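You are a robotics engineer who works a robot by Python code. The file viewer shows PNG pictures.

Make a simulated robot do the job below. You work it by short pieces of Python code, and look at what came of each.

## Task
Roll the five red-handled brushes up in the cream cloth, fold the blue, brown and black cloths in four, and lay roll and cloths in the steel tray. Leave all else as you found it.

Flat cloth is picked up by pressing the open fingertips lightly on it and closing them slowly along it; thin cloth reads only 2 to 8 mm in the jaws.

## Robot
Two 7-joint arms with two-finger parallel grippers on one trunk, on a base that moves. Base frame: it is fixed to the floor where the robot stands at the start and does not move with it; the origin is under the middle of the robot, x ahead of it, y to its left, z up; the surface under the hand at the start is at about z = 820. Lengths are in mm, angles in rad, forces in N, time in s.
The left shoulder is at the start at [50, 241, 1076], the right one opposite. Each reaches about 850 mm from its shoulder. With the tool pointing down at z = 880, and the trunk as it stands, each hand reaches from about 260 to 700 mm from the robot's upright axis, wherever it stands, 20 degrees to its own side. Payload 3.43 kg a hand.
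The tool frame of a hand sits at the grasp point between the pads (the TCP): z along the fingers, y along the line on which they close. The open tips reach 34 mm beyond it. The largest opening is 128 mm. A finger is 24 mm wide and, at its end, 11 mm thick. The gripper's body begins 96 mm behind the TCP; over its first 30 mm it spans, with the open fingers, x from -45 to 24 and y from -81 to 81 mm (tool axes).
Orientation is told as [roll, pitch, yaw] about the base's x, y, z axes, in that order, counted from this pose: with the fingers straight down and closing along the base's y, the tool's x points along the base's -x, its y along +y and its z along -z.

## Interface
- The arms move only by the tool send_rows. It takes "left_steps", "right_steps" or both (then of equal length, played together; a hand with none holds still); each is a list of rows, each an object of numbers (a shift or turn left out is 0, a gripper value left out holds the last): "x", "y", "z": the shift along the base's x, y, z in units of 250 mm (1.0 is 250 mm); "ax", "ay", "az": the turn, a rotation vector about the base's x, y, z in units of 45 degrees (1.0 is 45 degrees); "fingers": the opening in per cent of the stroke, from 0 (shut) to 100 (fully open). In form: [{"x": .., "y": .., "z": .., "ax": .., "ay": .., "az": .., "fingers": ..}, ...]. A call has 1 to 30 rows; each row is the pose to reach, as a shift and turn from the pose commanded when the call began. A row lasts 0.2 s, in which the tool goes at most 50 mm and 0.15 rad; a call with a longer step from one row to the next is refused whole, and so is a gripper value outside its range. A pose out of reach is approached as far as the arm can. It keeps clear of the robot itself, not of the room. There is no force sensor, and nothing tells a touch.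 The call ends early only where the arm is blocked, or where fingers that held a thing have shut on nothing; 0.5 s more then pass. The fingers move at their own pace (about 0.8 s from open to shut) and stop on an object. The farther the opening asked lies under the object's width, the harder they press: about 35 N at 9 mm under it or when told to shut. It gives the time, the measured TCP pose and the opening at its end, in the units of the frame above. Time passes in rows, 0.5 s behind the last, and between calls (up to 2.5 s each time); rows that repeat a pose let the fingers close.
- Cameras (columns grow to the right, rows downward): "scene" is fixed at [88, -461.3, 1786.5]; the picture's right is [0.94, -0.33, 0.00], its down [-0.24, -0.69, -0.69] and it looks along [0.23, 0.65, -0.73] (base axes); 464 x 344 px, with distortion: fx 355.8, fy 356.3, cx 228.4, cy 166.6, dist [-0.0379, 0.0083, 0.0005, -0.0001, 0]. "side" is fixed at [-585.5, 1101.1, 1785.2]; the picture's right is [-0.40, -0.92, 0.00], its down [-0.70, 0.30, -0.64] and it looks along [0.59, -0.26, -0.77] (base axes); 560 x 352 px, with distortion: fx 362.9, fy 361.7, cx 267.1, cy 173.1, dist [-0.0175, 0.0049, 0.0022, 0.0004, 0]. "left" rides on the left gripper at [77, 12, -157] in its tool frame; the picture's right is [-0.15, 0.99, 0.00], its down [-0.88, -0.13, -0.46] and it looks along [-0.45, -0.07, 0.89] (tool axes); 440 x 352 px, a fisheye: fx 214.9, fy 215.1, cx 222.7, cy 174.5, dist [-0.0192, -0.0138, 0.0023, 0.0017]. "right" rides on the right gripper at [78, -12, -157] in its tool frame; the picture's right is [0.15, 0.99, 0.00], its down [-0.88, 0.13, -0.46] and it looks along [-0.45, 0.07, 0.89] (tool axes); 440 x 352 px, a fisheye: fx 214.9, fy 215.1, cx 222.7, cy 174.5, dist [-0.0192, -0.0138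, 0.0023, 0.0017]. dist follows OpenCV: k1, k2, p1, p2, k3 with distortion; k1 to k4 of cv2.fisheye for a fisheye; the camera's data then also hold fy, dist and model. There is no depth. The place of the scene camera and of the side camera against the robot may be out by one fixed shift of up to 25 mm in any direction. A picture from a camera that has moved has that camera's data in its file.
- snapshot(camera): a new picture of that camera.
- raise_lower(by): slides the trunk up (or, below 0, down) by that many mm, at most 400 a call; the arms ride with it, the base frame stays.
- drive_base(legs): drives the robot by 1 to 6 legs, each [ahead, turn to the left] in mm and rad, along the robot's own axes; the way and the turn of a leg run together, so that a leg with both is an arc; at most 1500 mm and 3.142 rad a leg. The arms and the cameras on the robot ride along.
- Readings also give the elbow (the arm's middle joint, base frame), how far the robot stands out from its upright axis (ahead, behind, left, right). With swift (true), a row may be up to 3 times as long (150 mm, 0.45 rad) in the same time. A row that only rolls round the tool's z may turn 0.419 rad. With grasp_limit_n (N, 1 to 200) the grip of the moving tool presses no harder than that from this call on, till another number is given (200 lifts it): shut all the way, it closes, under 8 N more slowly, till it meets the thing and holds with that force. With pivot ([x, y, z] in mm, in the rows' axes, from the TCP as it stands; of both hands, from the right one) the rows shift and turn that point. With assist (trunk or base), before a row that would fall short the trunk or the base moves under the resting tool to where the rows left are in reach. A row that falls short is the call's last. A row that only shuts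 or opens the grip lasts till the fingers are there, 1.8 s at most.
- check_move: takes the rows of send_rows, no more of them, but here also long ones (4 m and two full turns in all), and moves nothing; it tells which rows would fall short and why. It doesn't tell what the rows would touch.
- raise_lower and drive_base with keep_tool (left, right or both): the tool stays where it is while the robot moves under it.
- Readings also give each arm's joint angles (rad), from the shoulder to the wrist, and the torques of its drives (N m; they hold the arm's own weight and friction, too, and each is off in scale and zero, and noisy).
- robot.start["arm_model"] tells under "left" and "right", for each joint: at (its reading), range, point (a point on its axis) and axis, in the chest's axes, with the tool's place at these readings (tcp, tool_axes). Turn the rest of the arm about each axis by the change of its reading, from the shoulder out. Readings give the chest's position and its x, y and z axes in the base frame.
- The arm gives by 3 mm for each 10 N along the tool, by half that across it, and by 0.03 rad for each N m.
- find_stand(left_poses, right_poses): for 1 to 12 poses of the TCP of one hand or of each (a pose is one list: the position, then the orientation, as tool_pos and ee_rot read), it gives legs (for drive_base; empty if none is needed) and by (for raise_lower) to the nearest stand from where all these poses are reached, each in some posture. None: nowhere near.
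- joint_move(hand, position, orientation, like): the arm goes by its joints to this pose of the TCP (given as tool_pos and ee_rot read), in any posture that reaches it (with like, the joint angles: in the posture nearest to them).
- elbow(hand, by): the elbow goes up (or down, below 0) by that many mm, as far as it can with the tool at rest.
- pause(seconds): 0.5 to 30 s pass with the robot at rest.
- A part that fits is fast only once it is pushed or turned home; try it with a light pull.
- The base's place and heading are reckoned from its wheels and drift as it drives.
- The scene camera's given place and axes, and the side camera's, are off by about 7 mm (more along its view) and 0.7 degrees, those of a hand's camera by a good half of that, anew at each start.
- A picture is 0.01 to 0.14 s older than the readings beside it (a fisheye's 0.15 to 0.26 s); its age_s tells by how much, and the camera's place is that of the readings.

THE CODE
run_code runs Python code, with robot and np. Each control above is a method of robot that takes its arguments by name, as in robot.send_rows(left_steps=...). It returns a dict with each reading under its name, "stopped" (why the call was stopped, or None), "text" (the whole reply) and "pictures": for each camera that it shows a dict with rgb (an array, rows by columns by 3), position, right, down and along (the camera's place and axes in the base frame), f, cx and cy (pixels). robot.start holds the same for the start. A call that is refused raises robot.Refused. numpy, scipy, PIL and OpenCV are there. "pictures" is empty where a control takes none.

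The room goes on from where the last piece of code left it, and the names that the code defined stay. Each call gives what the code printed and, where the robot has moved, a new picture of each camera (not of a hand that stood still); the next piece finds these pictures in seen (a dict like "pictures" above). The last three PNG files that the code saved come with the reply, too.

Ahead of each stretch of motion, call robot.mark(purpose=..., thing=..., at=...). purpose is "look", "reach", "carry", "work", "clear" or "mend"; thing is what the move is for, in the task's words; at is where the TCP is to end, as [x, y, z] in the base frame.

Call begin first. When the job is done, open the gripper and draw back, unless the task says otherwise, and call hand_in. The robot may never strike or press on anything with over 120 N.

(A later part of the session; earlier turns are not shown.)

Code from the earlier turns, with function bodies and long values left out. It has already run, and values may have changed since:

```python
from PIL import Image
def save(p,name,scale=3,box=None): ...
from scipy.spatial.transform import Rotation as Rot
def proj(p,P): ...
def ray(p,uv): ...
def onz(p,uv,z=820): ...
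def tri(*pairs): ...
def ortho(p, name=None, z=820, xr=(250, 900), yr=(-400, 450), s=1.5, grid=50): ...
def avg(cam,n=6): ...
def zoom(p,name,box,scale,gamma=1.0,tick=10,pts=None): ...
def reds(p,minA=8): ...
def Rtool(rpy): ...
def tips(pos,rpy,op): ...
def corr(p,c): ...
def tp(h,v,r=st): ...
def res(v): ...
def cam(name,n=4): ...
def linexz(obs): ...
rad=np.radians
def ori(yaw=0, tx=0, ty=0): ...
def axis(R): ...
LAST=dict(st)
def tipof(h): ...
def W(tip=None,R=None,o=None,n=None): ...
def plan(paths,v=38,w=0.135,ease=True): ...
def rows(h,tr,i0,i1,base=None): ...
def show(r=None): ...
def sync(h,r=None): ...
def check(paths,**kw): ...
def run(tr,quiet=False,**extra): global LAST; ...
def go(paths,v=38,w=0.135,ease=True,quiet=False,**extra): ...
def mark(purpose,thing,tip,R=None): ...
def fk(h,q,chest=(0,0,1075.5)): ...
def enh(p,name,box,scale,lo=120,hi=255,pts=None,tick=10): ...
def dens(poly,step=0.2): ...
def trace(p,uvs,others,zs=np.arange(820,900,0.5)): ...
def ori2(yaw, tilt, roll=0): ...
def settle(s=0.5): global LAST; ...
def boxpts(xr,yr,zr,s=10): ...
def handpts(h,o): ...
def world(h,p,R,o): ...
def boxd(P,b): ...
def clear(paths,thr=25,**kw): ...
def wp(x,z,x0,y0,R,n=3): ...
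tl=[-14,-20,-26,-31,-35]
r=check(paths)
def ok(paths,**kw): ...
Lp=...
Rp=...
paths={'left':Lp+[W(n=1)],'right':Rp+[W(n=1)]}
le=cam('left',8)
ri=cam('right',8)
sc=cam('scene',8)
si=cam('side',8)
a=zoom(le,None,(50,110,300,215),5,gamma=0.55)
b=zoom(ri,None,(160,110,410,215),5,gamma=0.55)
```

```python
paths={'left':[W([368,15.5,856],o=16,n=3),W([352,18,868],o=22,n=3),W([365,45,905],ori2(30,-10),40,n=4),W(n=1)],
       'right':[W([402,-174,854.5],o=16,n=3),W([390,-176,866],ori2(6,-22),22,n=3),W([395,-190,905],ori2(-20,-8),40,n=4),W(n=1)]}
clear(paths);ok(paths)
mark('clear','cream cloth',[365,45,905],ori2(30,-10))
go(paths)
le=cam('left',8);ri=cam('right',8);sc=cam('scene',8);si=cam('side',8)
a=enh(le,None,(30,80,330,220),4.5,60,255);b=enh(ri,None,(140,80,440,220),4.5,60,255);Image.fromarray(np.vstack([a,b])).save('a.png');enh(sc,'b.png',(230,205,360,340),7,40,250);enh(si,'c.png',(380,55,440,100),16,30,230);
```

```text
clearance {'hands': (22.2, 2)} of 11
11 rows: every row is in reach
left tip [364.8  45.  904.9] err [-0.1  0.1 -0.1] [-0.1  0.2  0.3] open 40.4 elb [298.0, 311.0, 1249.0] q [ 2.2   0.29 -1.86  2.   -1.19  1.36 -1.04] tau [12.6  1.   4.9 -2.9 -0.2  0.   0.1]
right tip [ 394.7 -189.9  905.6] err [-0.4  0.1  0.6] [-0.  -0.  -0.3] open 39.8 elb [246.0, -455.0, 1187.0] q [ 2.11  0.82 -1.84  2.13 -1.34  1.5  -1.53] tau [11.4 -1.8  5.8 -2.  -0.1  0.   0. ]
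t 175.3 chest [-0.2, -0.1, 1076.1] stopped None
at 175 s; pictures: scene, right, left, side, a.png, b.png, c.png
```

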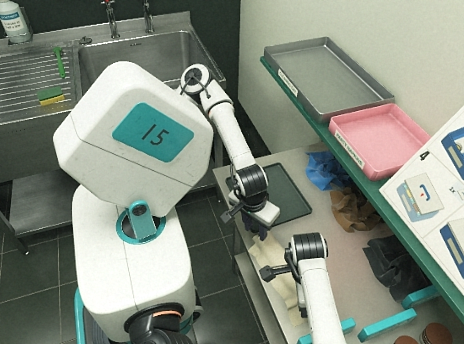

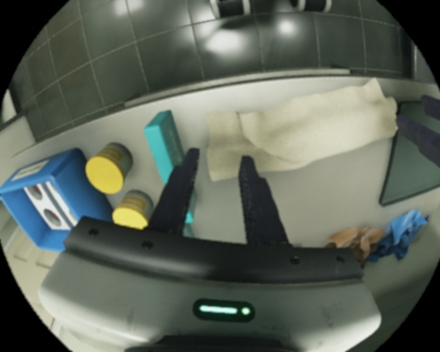

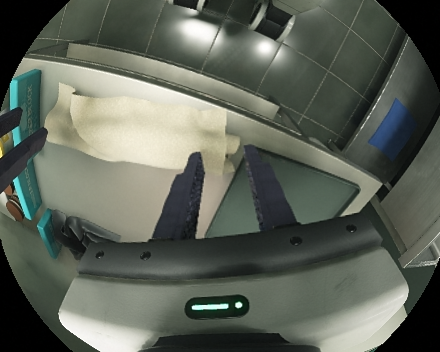

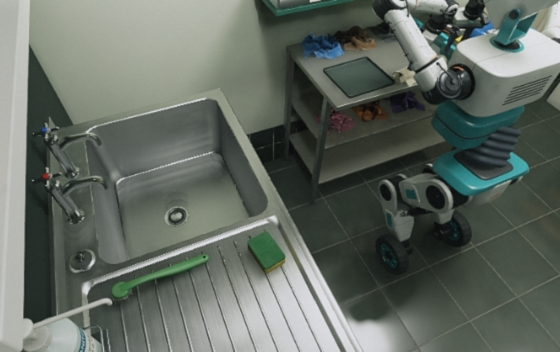

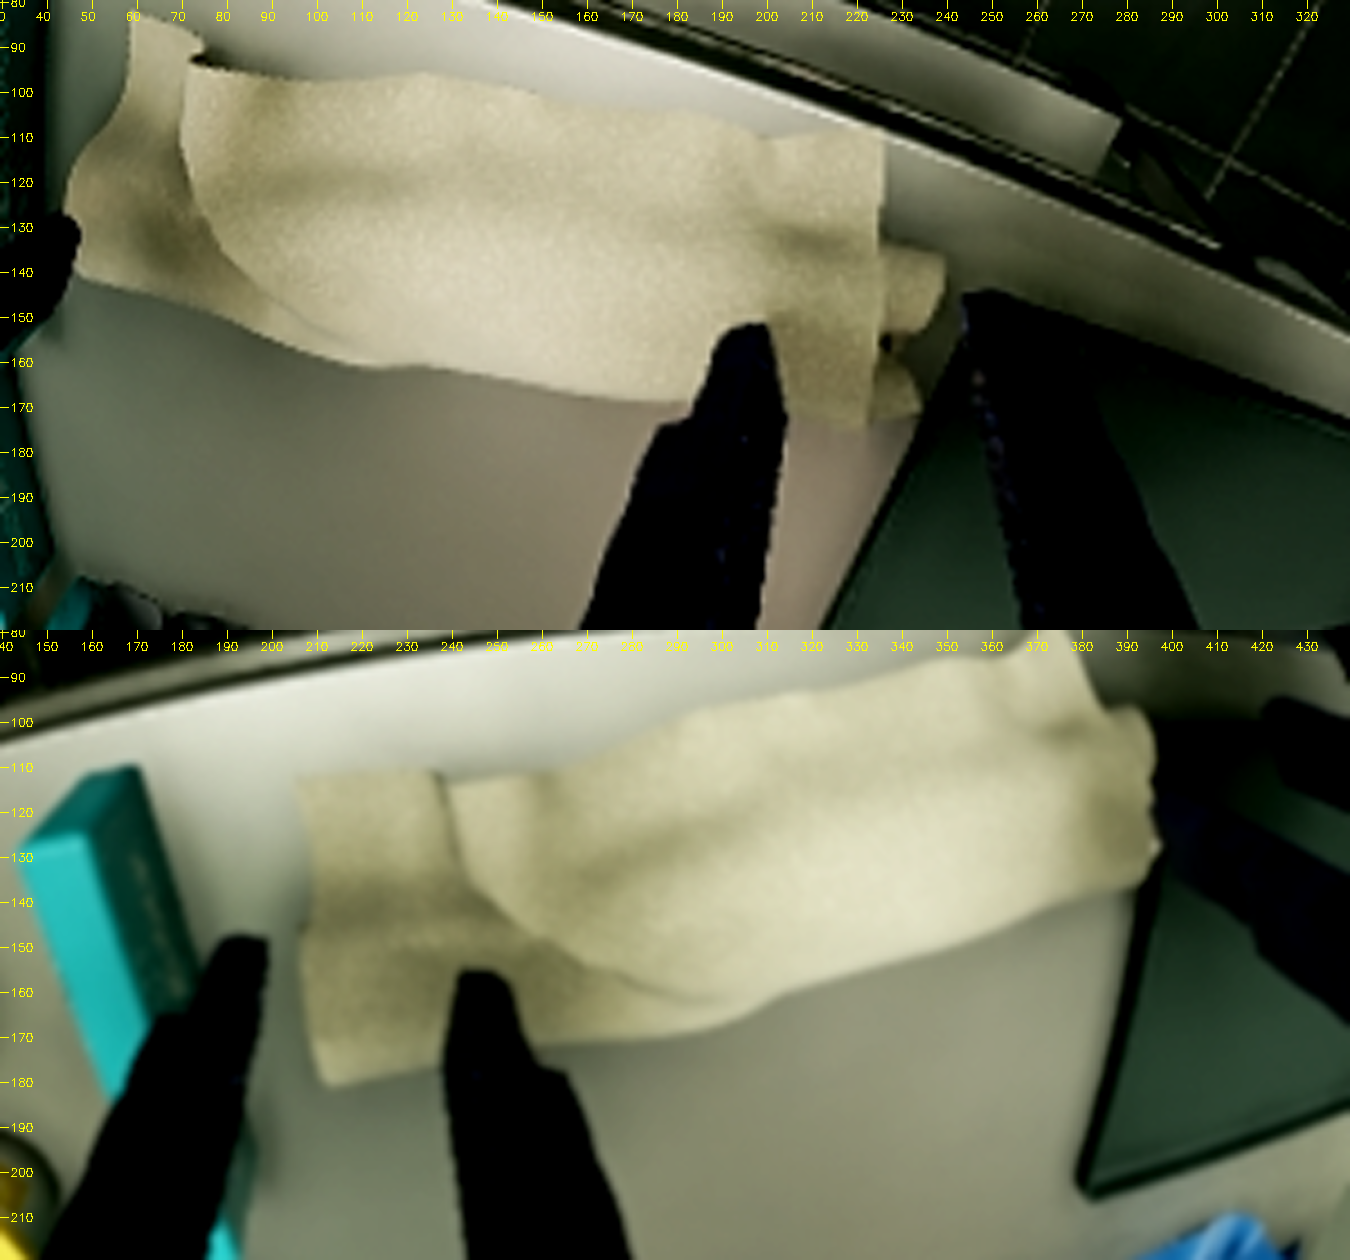

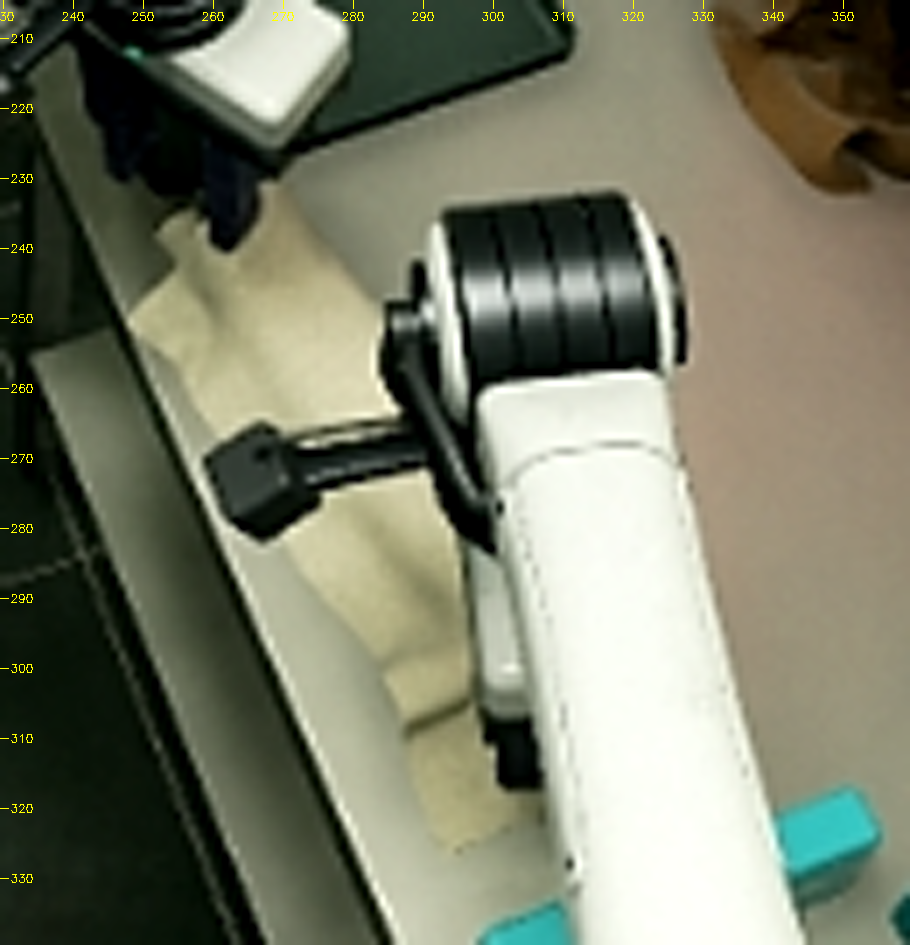

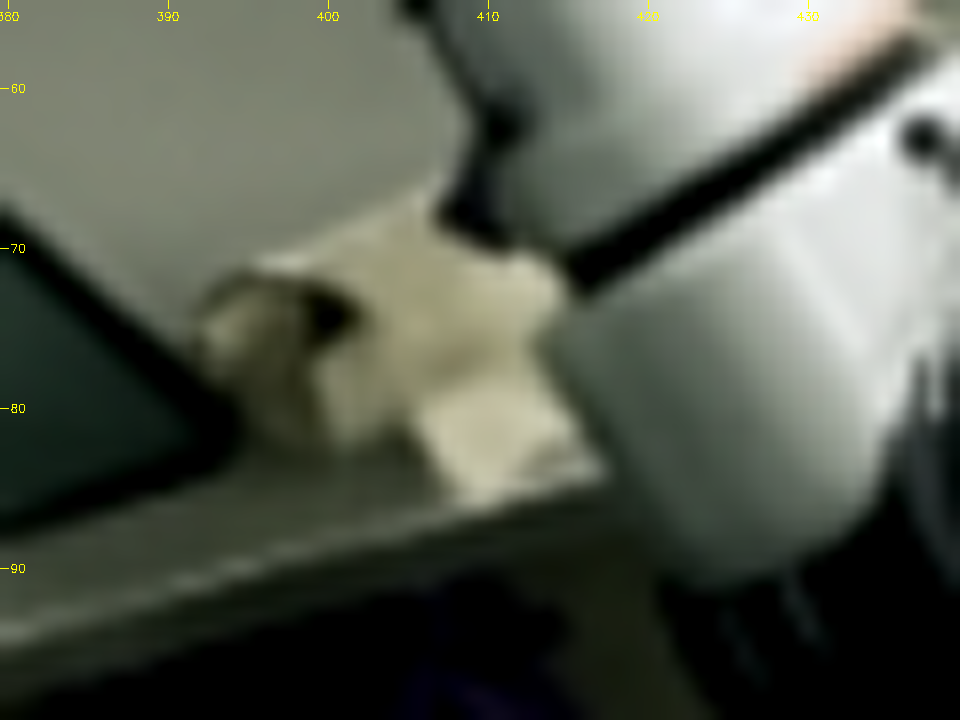

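```python
a=ortho(le,None,z=821,xr=(320,500),yr=(-240,110),s=3.5,grid=20);b=ortho(ri,None,z=821,xr=(320,500),yr=(-240,110),s=3.5,grid=20)
Image.fromarray(np.vstack([a,b])).save('a.png')
print(tri((le,(222.3,174.5)),(sc,(268.5,230.5)),(si,(395,71.5))))
```

```text
(array([421.9,  69.3, 847.2]), [0.6, 0.5, 0.7])
at 175 s; pictures: a.png
```

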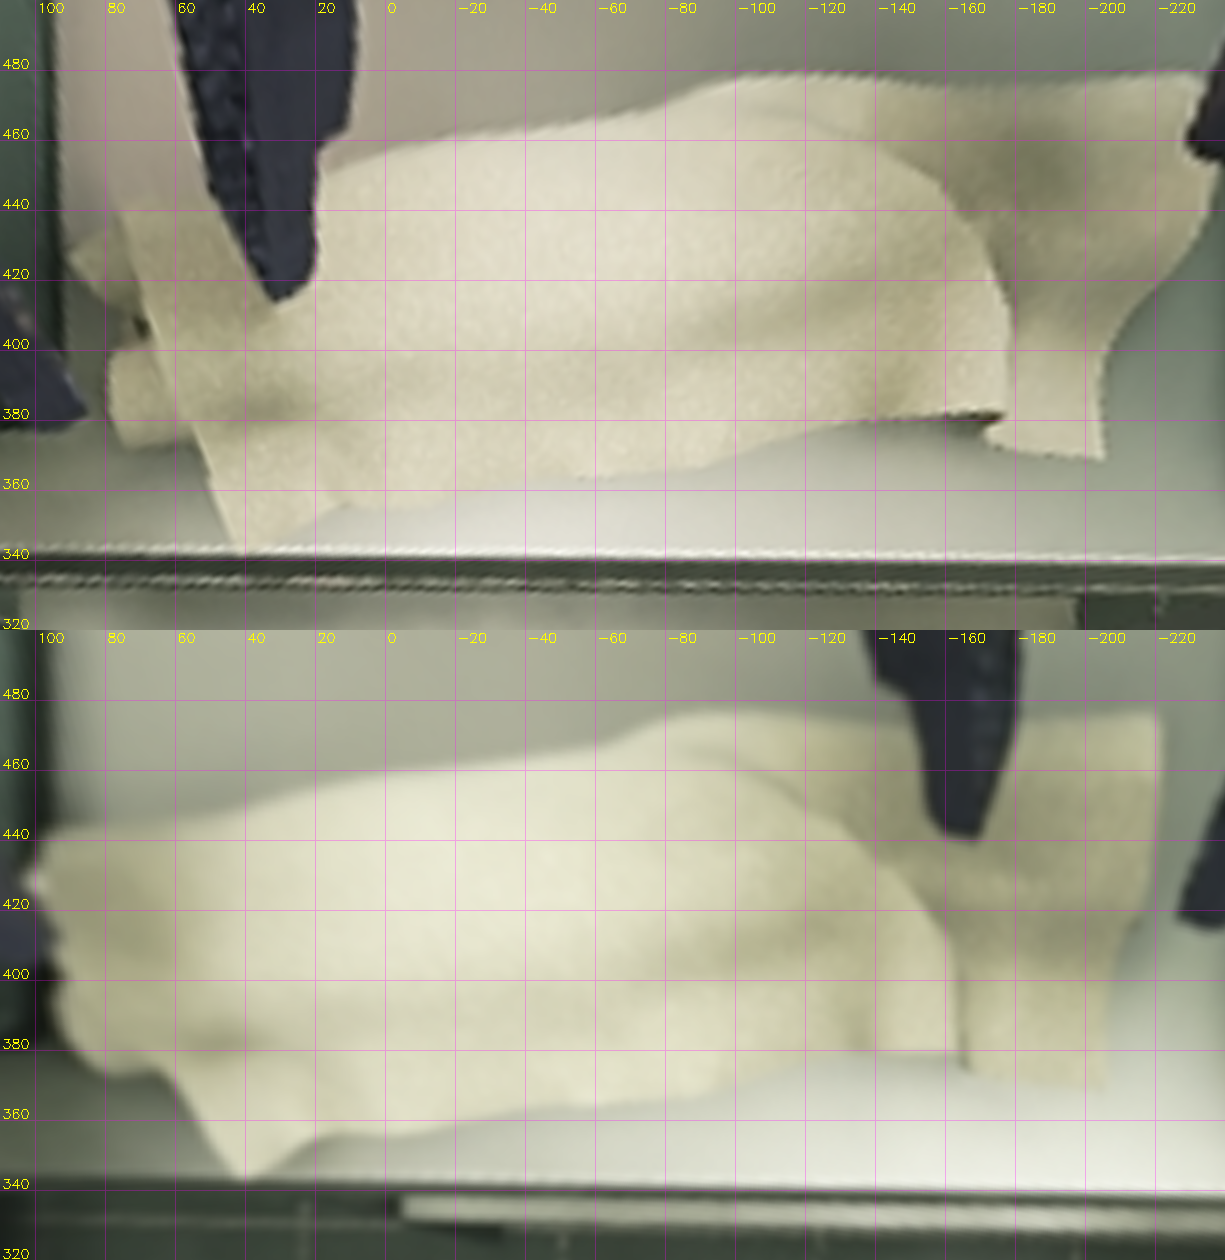

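```python
def pose(tip,R):
    return [float(v) for v in np.array(tip)-34*axis(R)]+[float(v) for v in R.as_euler('xyz')]
for sp in (0,-15,-25,-35):
    P=[pose([668,395,1170],ori2(90,sp)),pose([640,395,1148],ori2(90,sp)),pose([660,395,1218],Rot.from_euler('y',rad(-8))*ori2(90,sp))]
    r=robot.find_stand(left_poses=P);print(sp,r['text'])
    check({'left':[W([414,-30,900],ori2(98,sp),70),W([414,-30,828])],'right':[W([400,-330,960],ori(0)),W()]})
sc=cam('scene',8);zoom(sc,'b.png',(255,25,405,135),8);
```

```text
0 legs: [[0.0, 1.107], [167.7, 0.0], [0.0, -1.63]]
by: 100.0
12 rows: every row is in reach
-15 legs: [[0.0, 0.785], [106.1, 0.0], [0.0, -1.309]]
by: 100.0
12 rows: every row is in reach
-25 legs: [[0.0, 0.785], [106.1, 0.0], [0.0, -1.309]]
by: 100.0
12 rows: every row is in reach
-35 legs: [[75.0, 0.0], [0.0, -0.524]]
by: 100.0
13 rows: left hand would fall short: row 8, 9, 10, 11, 12, 13 (row 8: the arm would meet the robot's body; short by 7.0 mm and 0.087 rad; no clear posture reaches the last pose from here; it does with the tool turned by [-0.209, 0.122, 0.105] rad about the base axes; with assist the robot looks for a place from which the rows are in reach)
at 175 s; pictures: scene, side, b.png
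```

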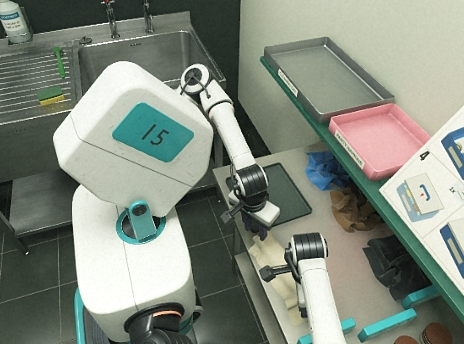

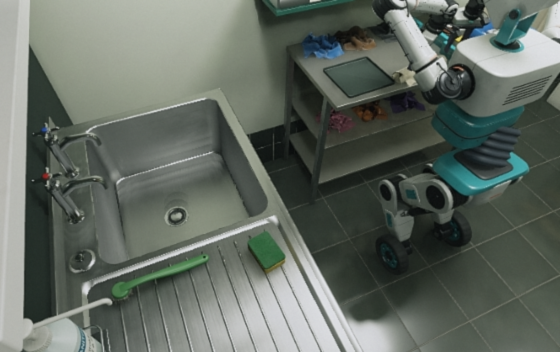

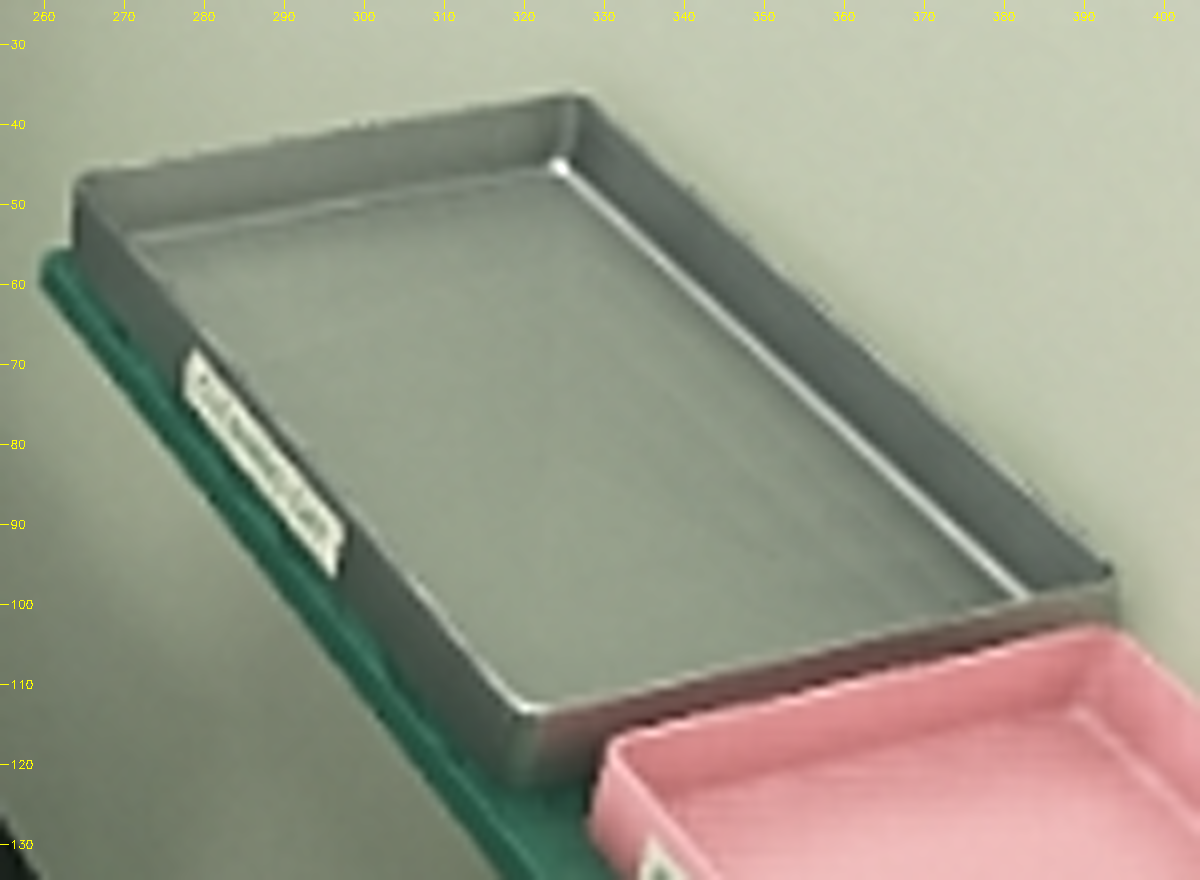

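```python
print('shelf corner',tri((sc,(260,56.5)),(si,(276,12))),'tray corner',tri((sc,(264.3,55.5)),(si,(277,7.5))))
for z in(1178,1183): print([onz(sc,u,z).round() for u in[(264.5,46.3),(327,36.3),(394,96),(320,113.7)]])
RG=ori2(98,-25)
paths={'left':[W([390,20,905],ori2(65,-15),56),W([413,-28,875],RG,70),W([413,-28,828.5],n=5)],'right':[W([398,-275,950],ori(-10,0,-5),40),W([400,-335,965],ori(0,0,-5),40),W()]}
clear(paths);ok(paths)
mark('reach','roll',[413,-28,828.5],RG)
go(paths)
le=cam('left');enh(le,'a.png',(130,0,320,230),5,40,255);
```

```text
shelf corner (array([ 589.4,  565.7, 1134.9]), [0.1, 0.1]) tray corner (array([ 601.3,  555.8, 1143.2]), [1.3, 1.3])
[array([ 598.,  554., 1178.]), array([ 838.,  547., 1178.]), array([ 831.,  170., 1178.]), array([ 587.,  170., 1178.])]
[array([ 593.,  545., 1183.]), array([ 831.,  539., 1183.]), array([ 825.,  164., 1183.]), array([ 583.,  164., 1183.])]
clearance {'hands': (47.4, 0), 'left-table': (3.4, 14), 'right-blk1': (23.5, 0)} of 15
15 rows: every row is in reach
left tip [412.7 -27.6 828.5] err [-0.3  0.2 -0.1] [ 0.3  0.1 -0.3] open 70.4 elb [331.0, 132.0, 1150.0] q [ 1.85 -0.3  -1.97  1.12 -1.16  1.72 -0.14] tau [15.1  2.5  4.7 -2.6 -0.   0.4  0.1]
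right tip [ 400.1 -335.   965. ] err [0.2 0.1 0. ] [-0.1  0.1 -0.1] open 39.8 elb [157.0, -523.0, 1152.0] q [ 2.22  1.2  -1.81  1.95 -1.28  1.76 -2.38] tau [ 9.3 -4.8  6.  -2.   0.  -0.   0. ]
t 179.2 chest [0.1, -0.0, 1076.5] stopped None
at 179 s; pictures: scene, right, left, side, a.png
```

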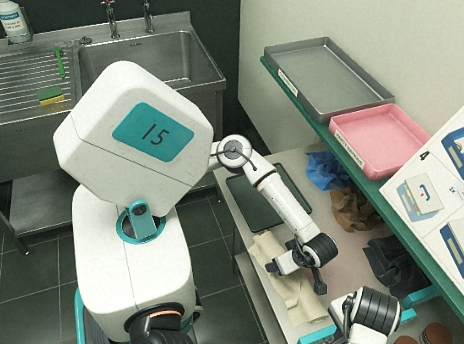

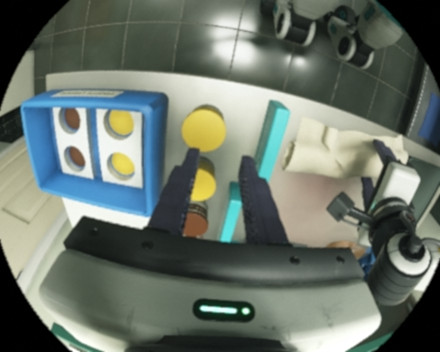

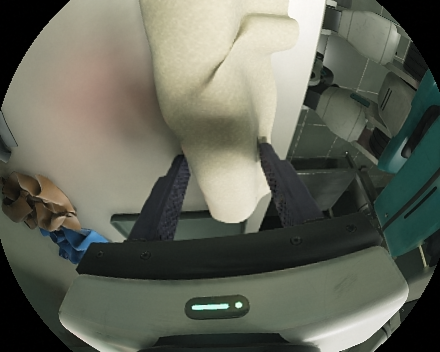

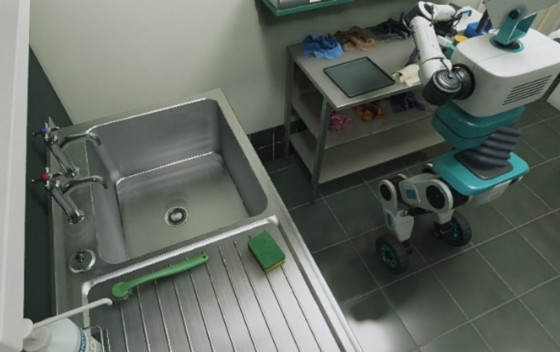

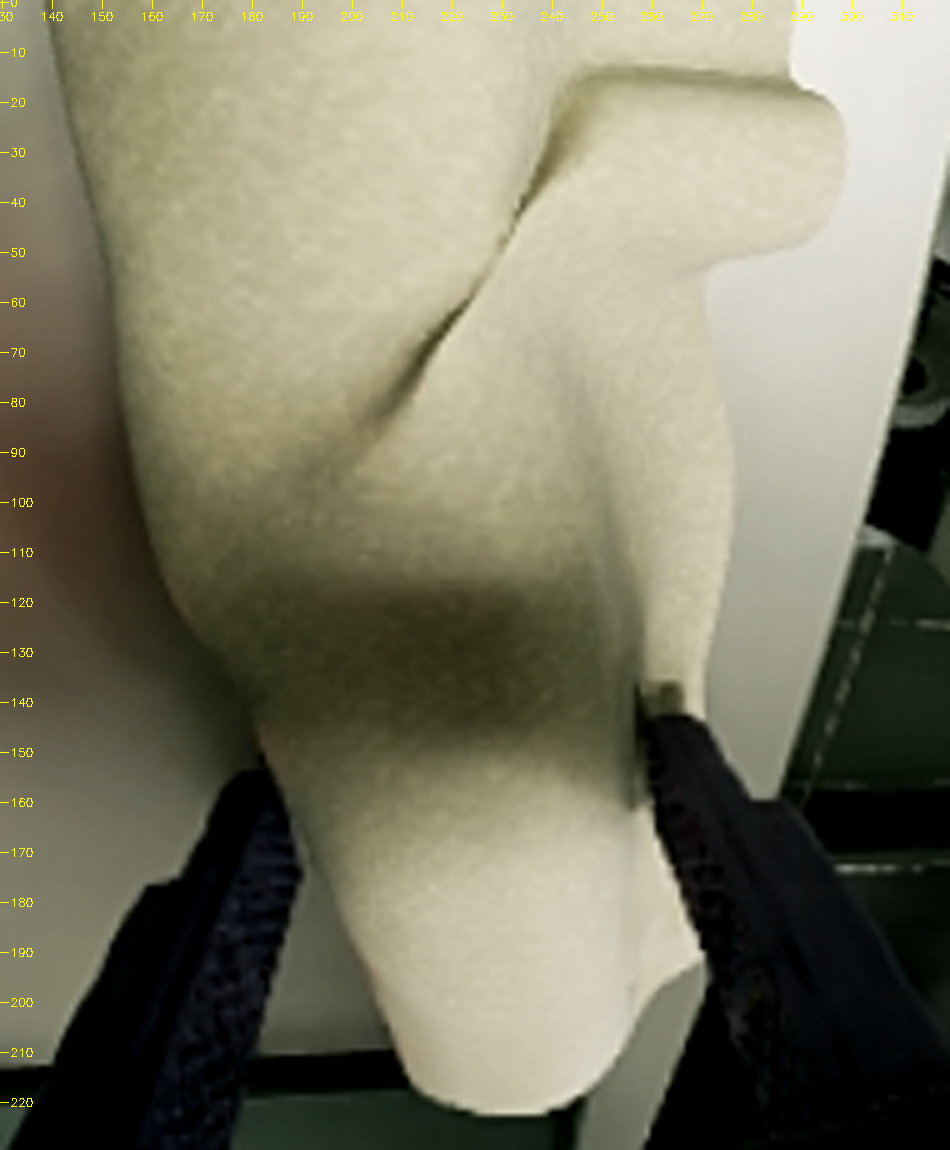

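```python
mark('carry','roll',[413,-28,875],RG)
go({'left':[W(o=56,n=3),W(o=40,n=4),W(n=2)]},grasp_limit_n=18)
le=cam('left');a=enh(le,None,(130,0,320,230),3.5,40,255)
print(LAST['left_opening'])
if 46<LAST['left_opening']<62:
    go({'left':[W([413,-28,875],n=5),W(n=1)]})
le=cam('left');b=enh(le,None,(130,0,320,230),3.5,40,255);Image.fromarray(np.hstack([a,b])).save('a.png')
ri=cam('right');sc=cam('scene');si=cam('side');enh(ri,'b.png',(270,90,430,210),7,40,255);enh(si,'c.png',(380,45,440,100),14,30,230);
```

```text
left tip [412.5 -28.2 829.5] err [-0.5 -0.3  1. ] [0.2 0.  0.1] open 49.1 elb [331.0, 132.0, 1151.0] q [ 1.86 -0.3  -1.97  1.12 -1.16  1.72 -0.14] tau [13.8  3.   4.  -2.8 -0.4  0.   0.1]
right tip [ 399.8 -335.1  965.1] err [-0.1  0.   0.1] [-0.1  0.1 -0.1] open 39.8 elb [157.0, -523.0, 1152.0] q [ 2.22  1.2  -1.81  1.95 -1.28  1.76 -2.38] tau [ 9.2 -4.6  6.  -2.   0.  -0.  -0. ]
t 187.4 chest [-0.2, -0.0, 1076.5] stopped None
49.1
left tip [413.3 -28.  875. ] err [ 0.3 -0.1 -0. ] [ 0.1 -0.1  0.2] open 48.7 elb [326.0, 136.0, 1173.0] q [ 1.93 -0.28 -1.91  1.11 -1.12  1.79 -0.16] tau [15.2  2.7  4.8 -3.3  0.1  0.7  0. ]
right tip [ 400.1 -335.   965. ] err [0.2 0.1 0. ] [-0.1  0.1 -0.1] open 39.8 elb [157.0, -523.0, 1152.0] q [ 2.22  1.2  -1.81  1.95 -1.28  1.76 -2.38] tau [ 9.2 -4.4  6.  -2.   0.   0.   0. ]
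t 189.3 chest [0.1, -0.0, 1076.5] stopped None
at 192 s; pictures: scene, left, side, a.png, b.png, c.png
```

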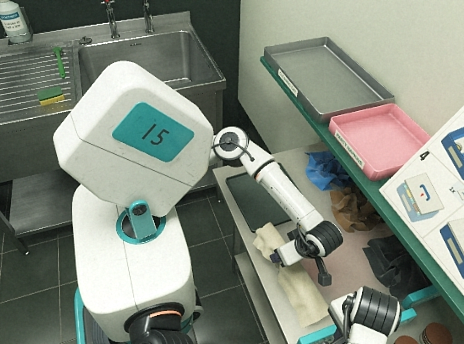

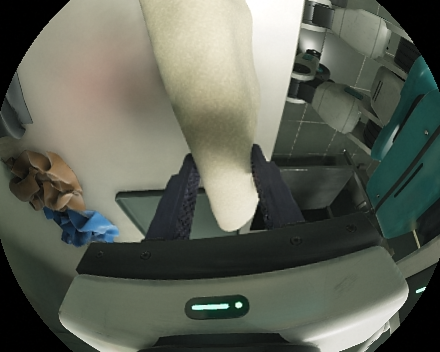

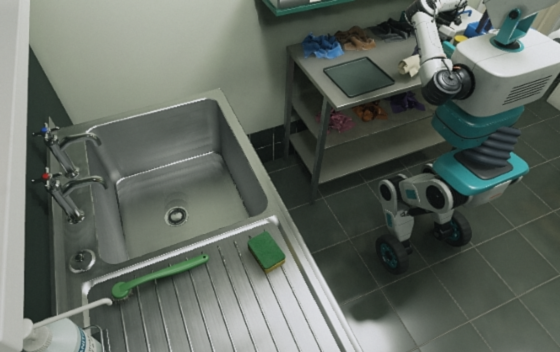

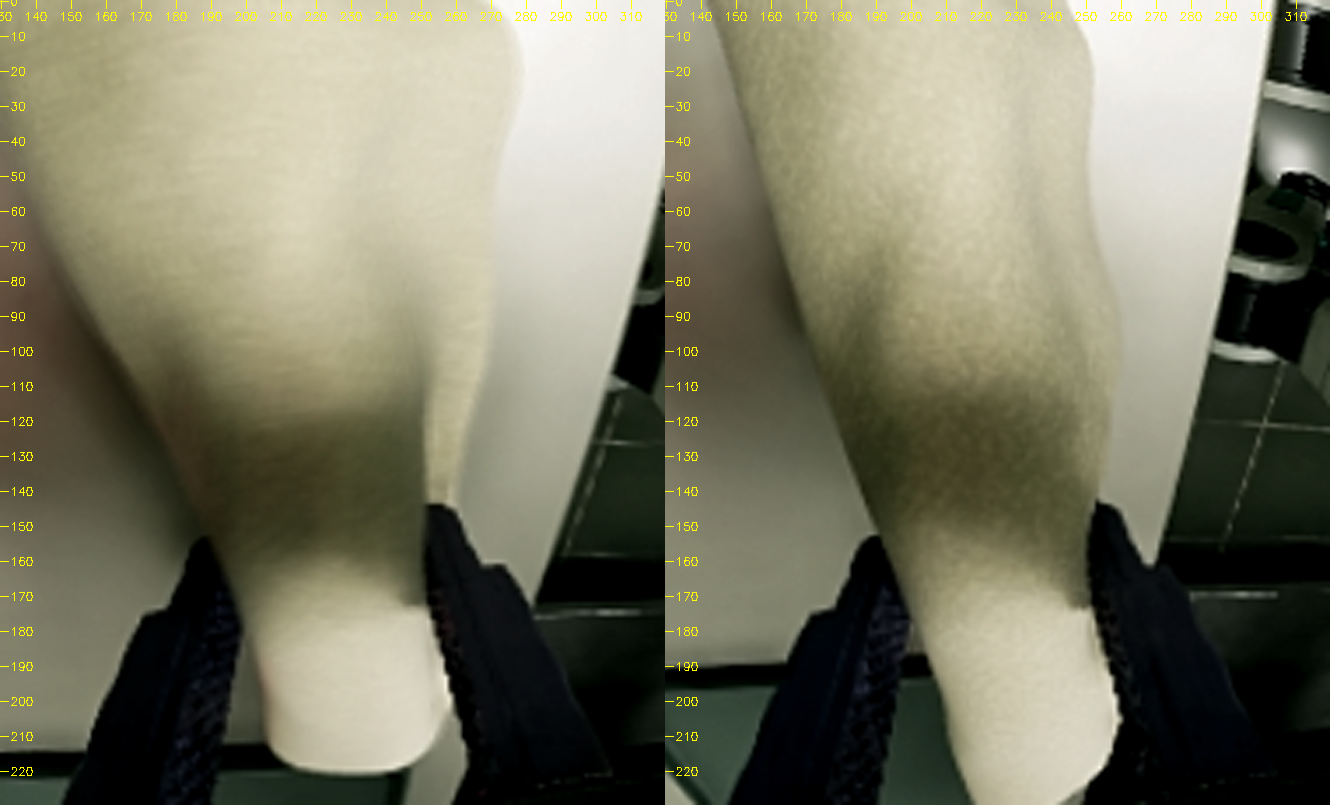

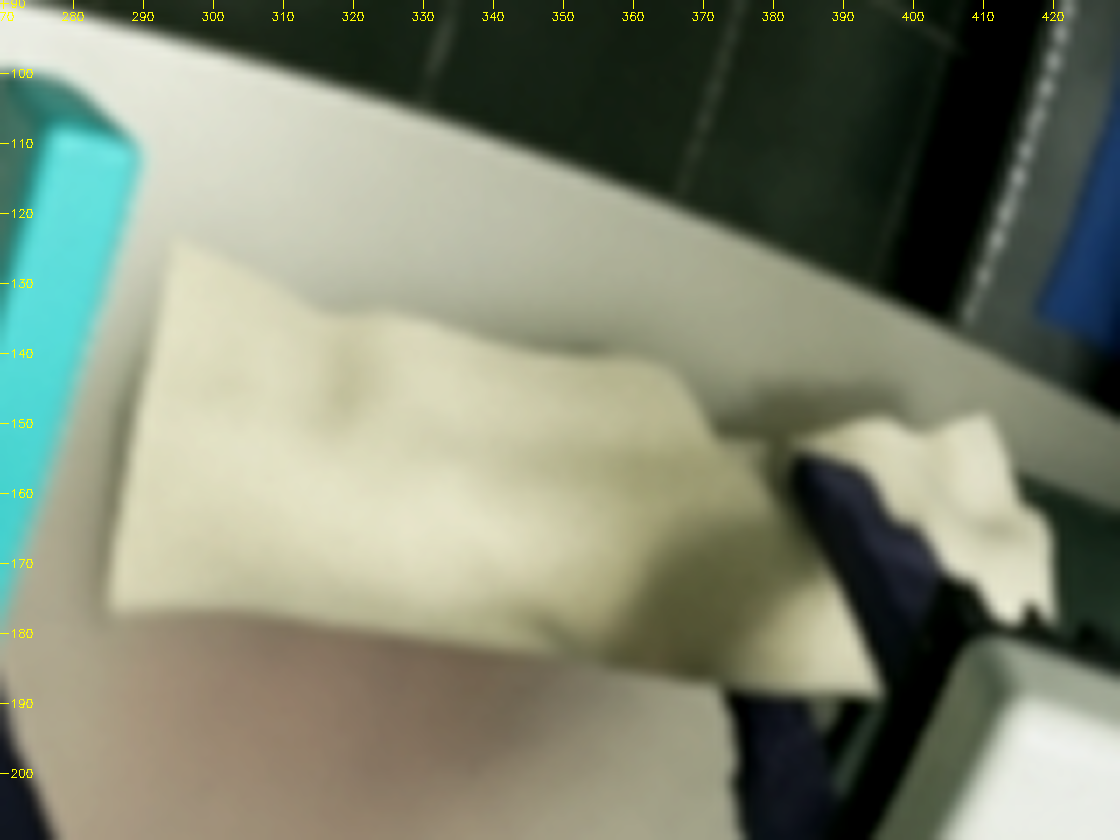

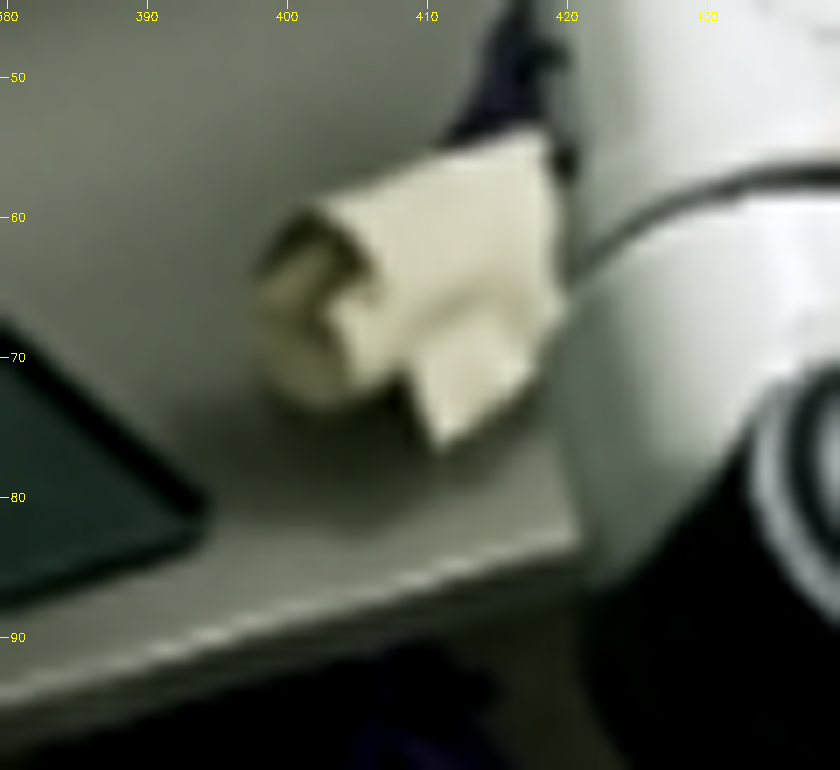

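```python
sc=cam('scene',8);enh(sc,'a.png',(240,205,350,335),8,40,250)
print(tri((ri,(285,176)),(sc,(327.5,315))),tri((ri,(295,123.5)),(sc,(305,328))))
print(tri((sc,(268,223)),(si,(402,59.3))))
```

```text
(array([ 442.2, -232. ,  894. ]), [3.7, 3.7]) (array([ 374. , -235.5,  878.4]), [3.8, 3.8])
(array([411.4,  59.8, 909.8]), [2.9, 2.9])
at 195 s; pictures: a.png
```

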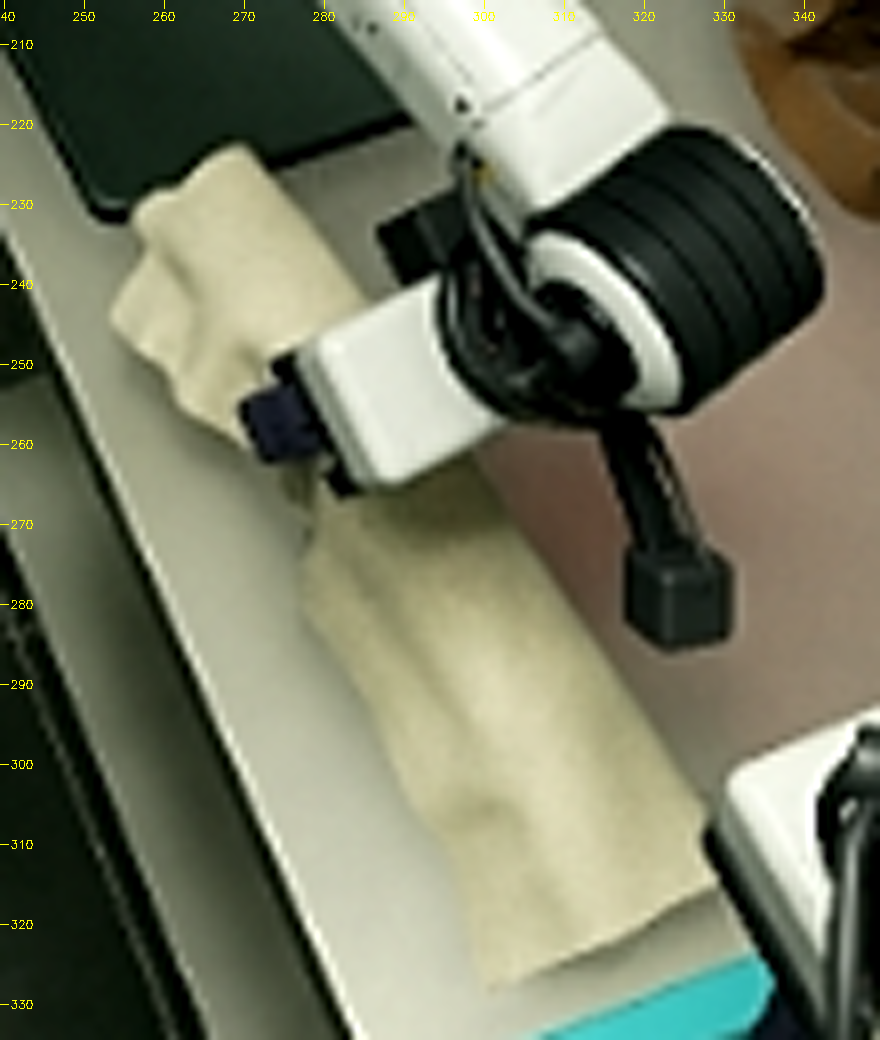

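```python
print(tri((ri,(294.5,123.5)),(sc,(301,328))))
print(tri((ri,(364,141.5)),(sc,(277.5,277))),tri((ri,(410.5,148.5)),(sc,(253.3,244)),(si,(411,76.5))))
print(ri['position'])
zoom(le,'a.png',(100,0,340,240),4);
```

```text
(array([ 383.9, -217.8,  827.2]), [0.4, 0.4])
(array([381.9, -74.9, 839.1]), [2.3, 2.3]) (array([355.4,  39.4, 859.4]), [3.9, 3.6, 1.9])
[ 301.26817192 -344.77914499 1149.26018745]
at 195 s; pictures: a.png
```

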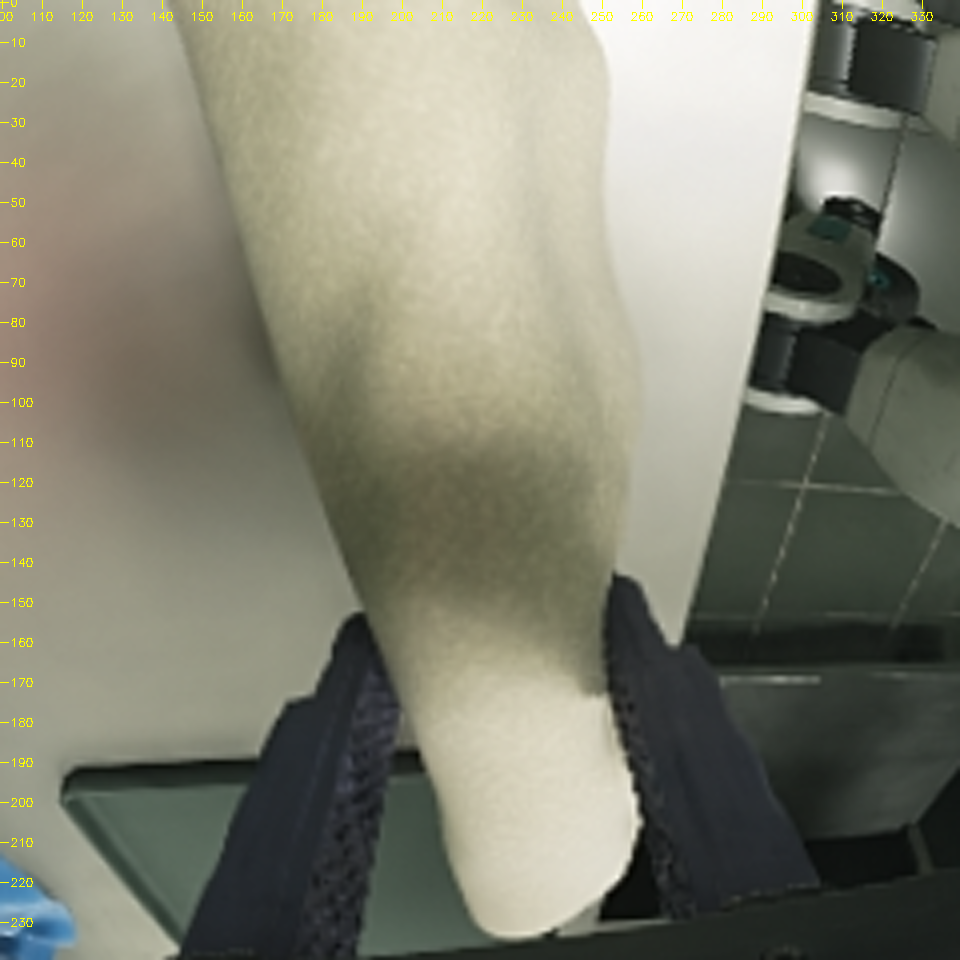

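```python
le2=cam('left',6)
print(np.abs(le2['rgb'].astype(int)-le['rgb']).mean())
a=zoom(le,None,(170,130,290,250),5);b=zoom(le2,None,(170,130,290,250),5);Image.fromarray(np.hstack([a,b])).save('a.png')
```

```text
2.096203512396694
at 198 s; pictures: a.png
```

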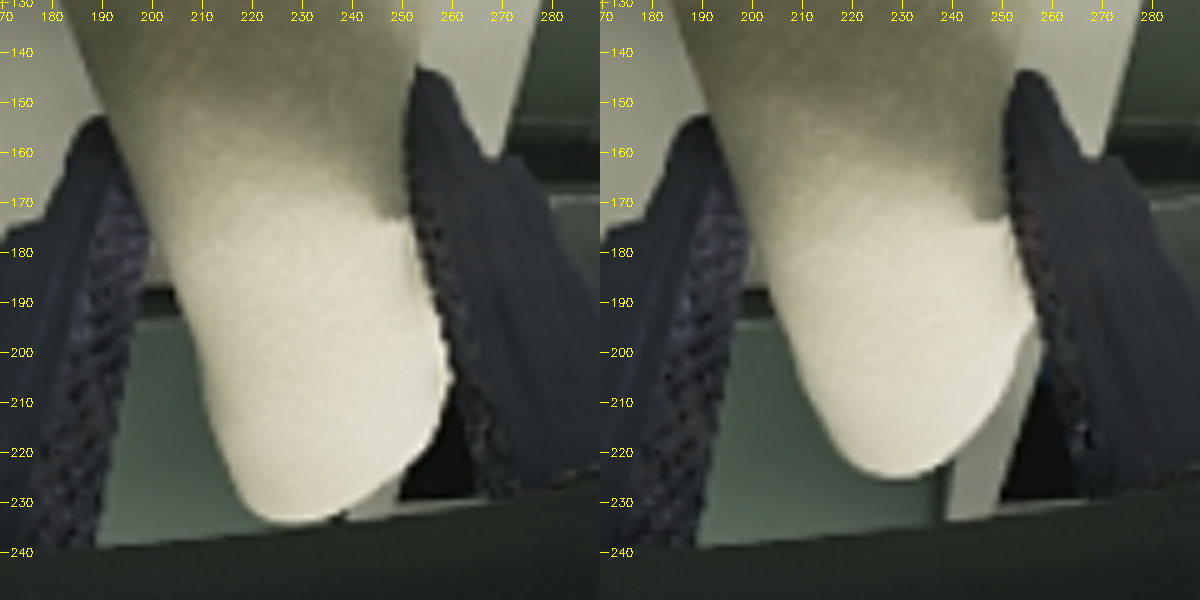

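```python
ri=cam('right',8);sc=cam('scene',8);si=cam('side',8)
enh(sc,'a.png',(240,205,350,335),7,40,250);enh(ri,'b.png',(270,90,430,210),7,40,255);enh(si,'c.png',(380,45,440,100),14,30,230);
```

```text
at 200 s; pictures: a.png, b.png, c.png
```

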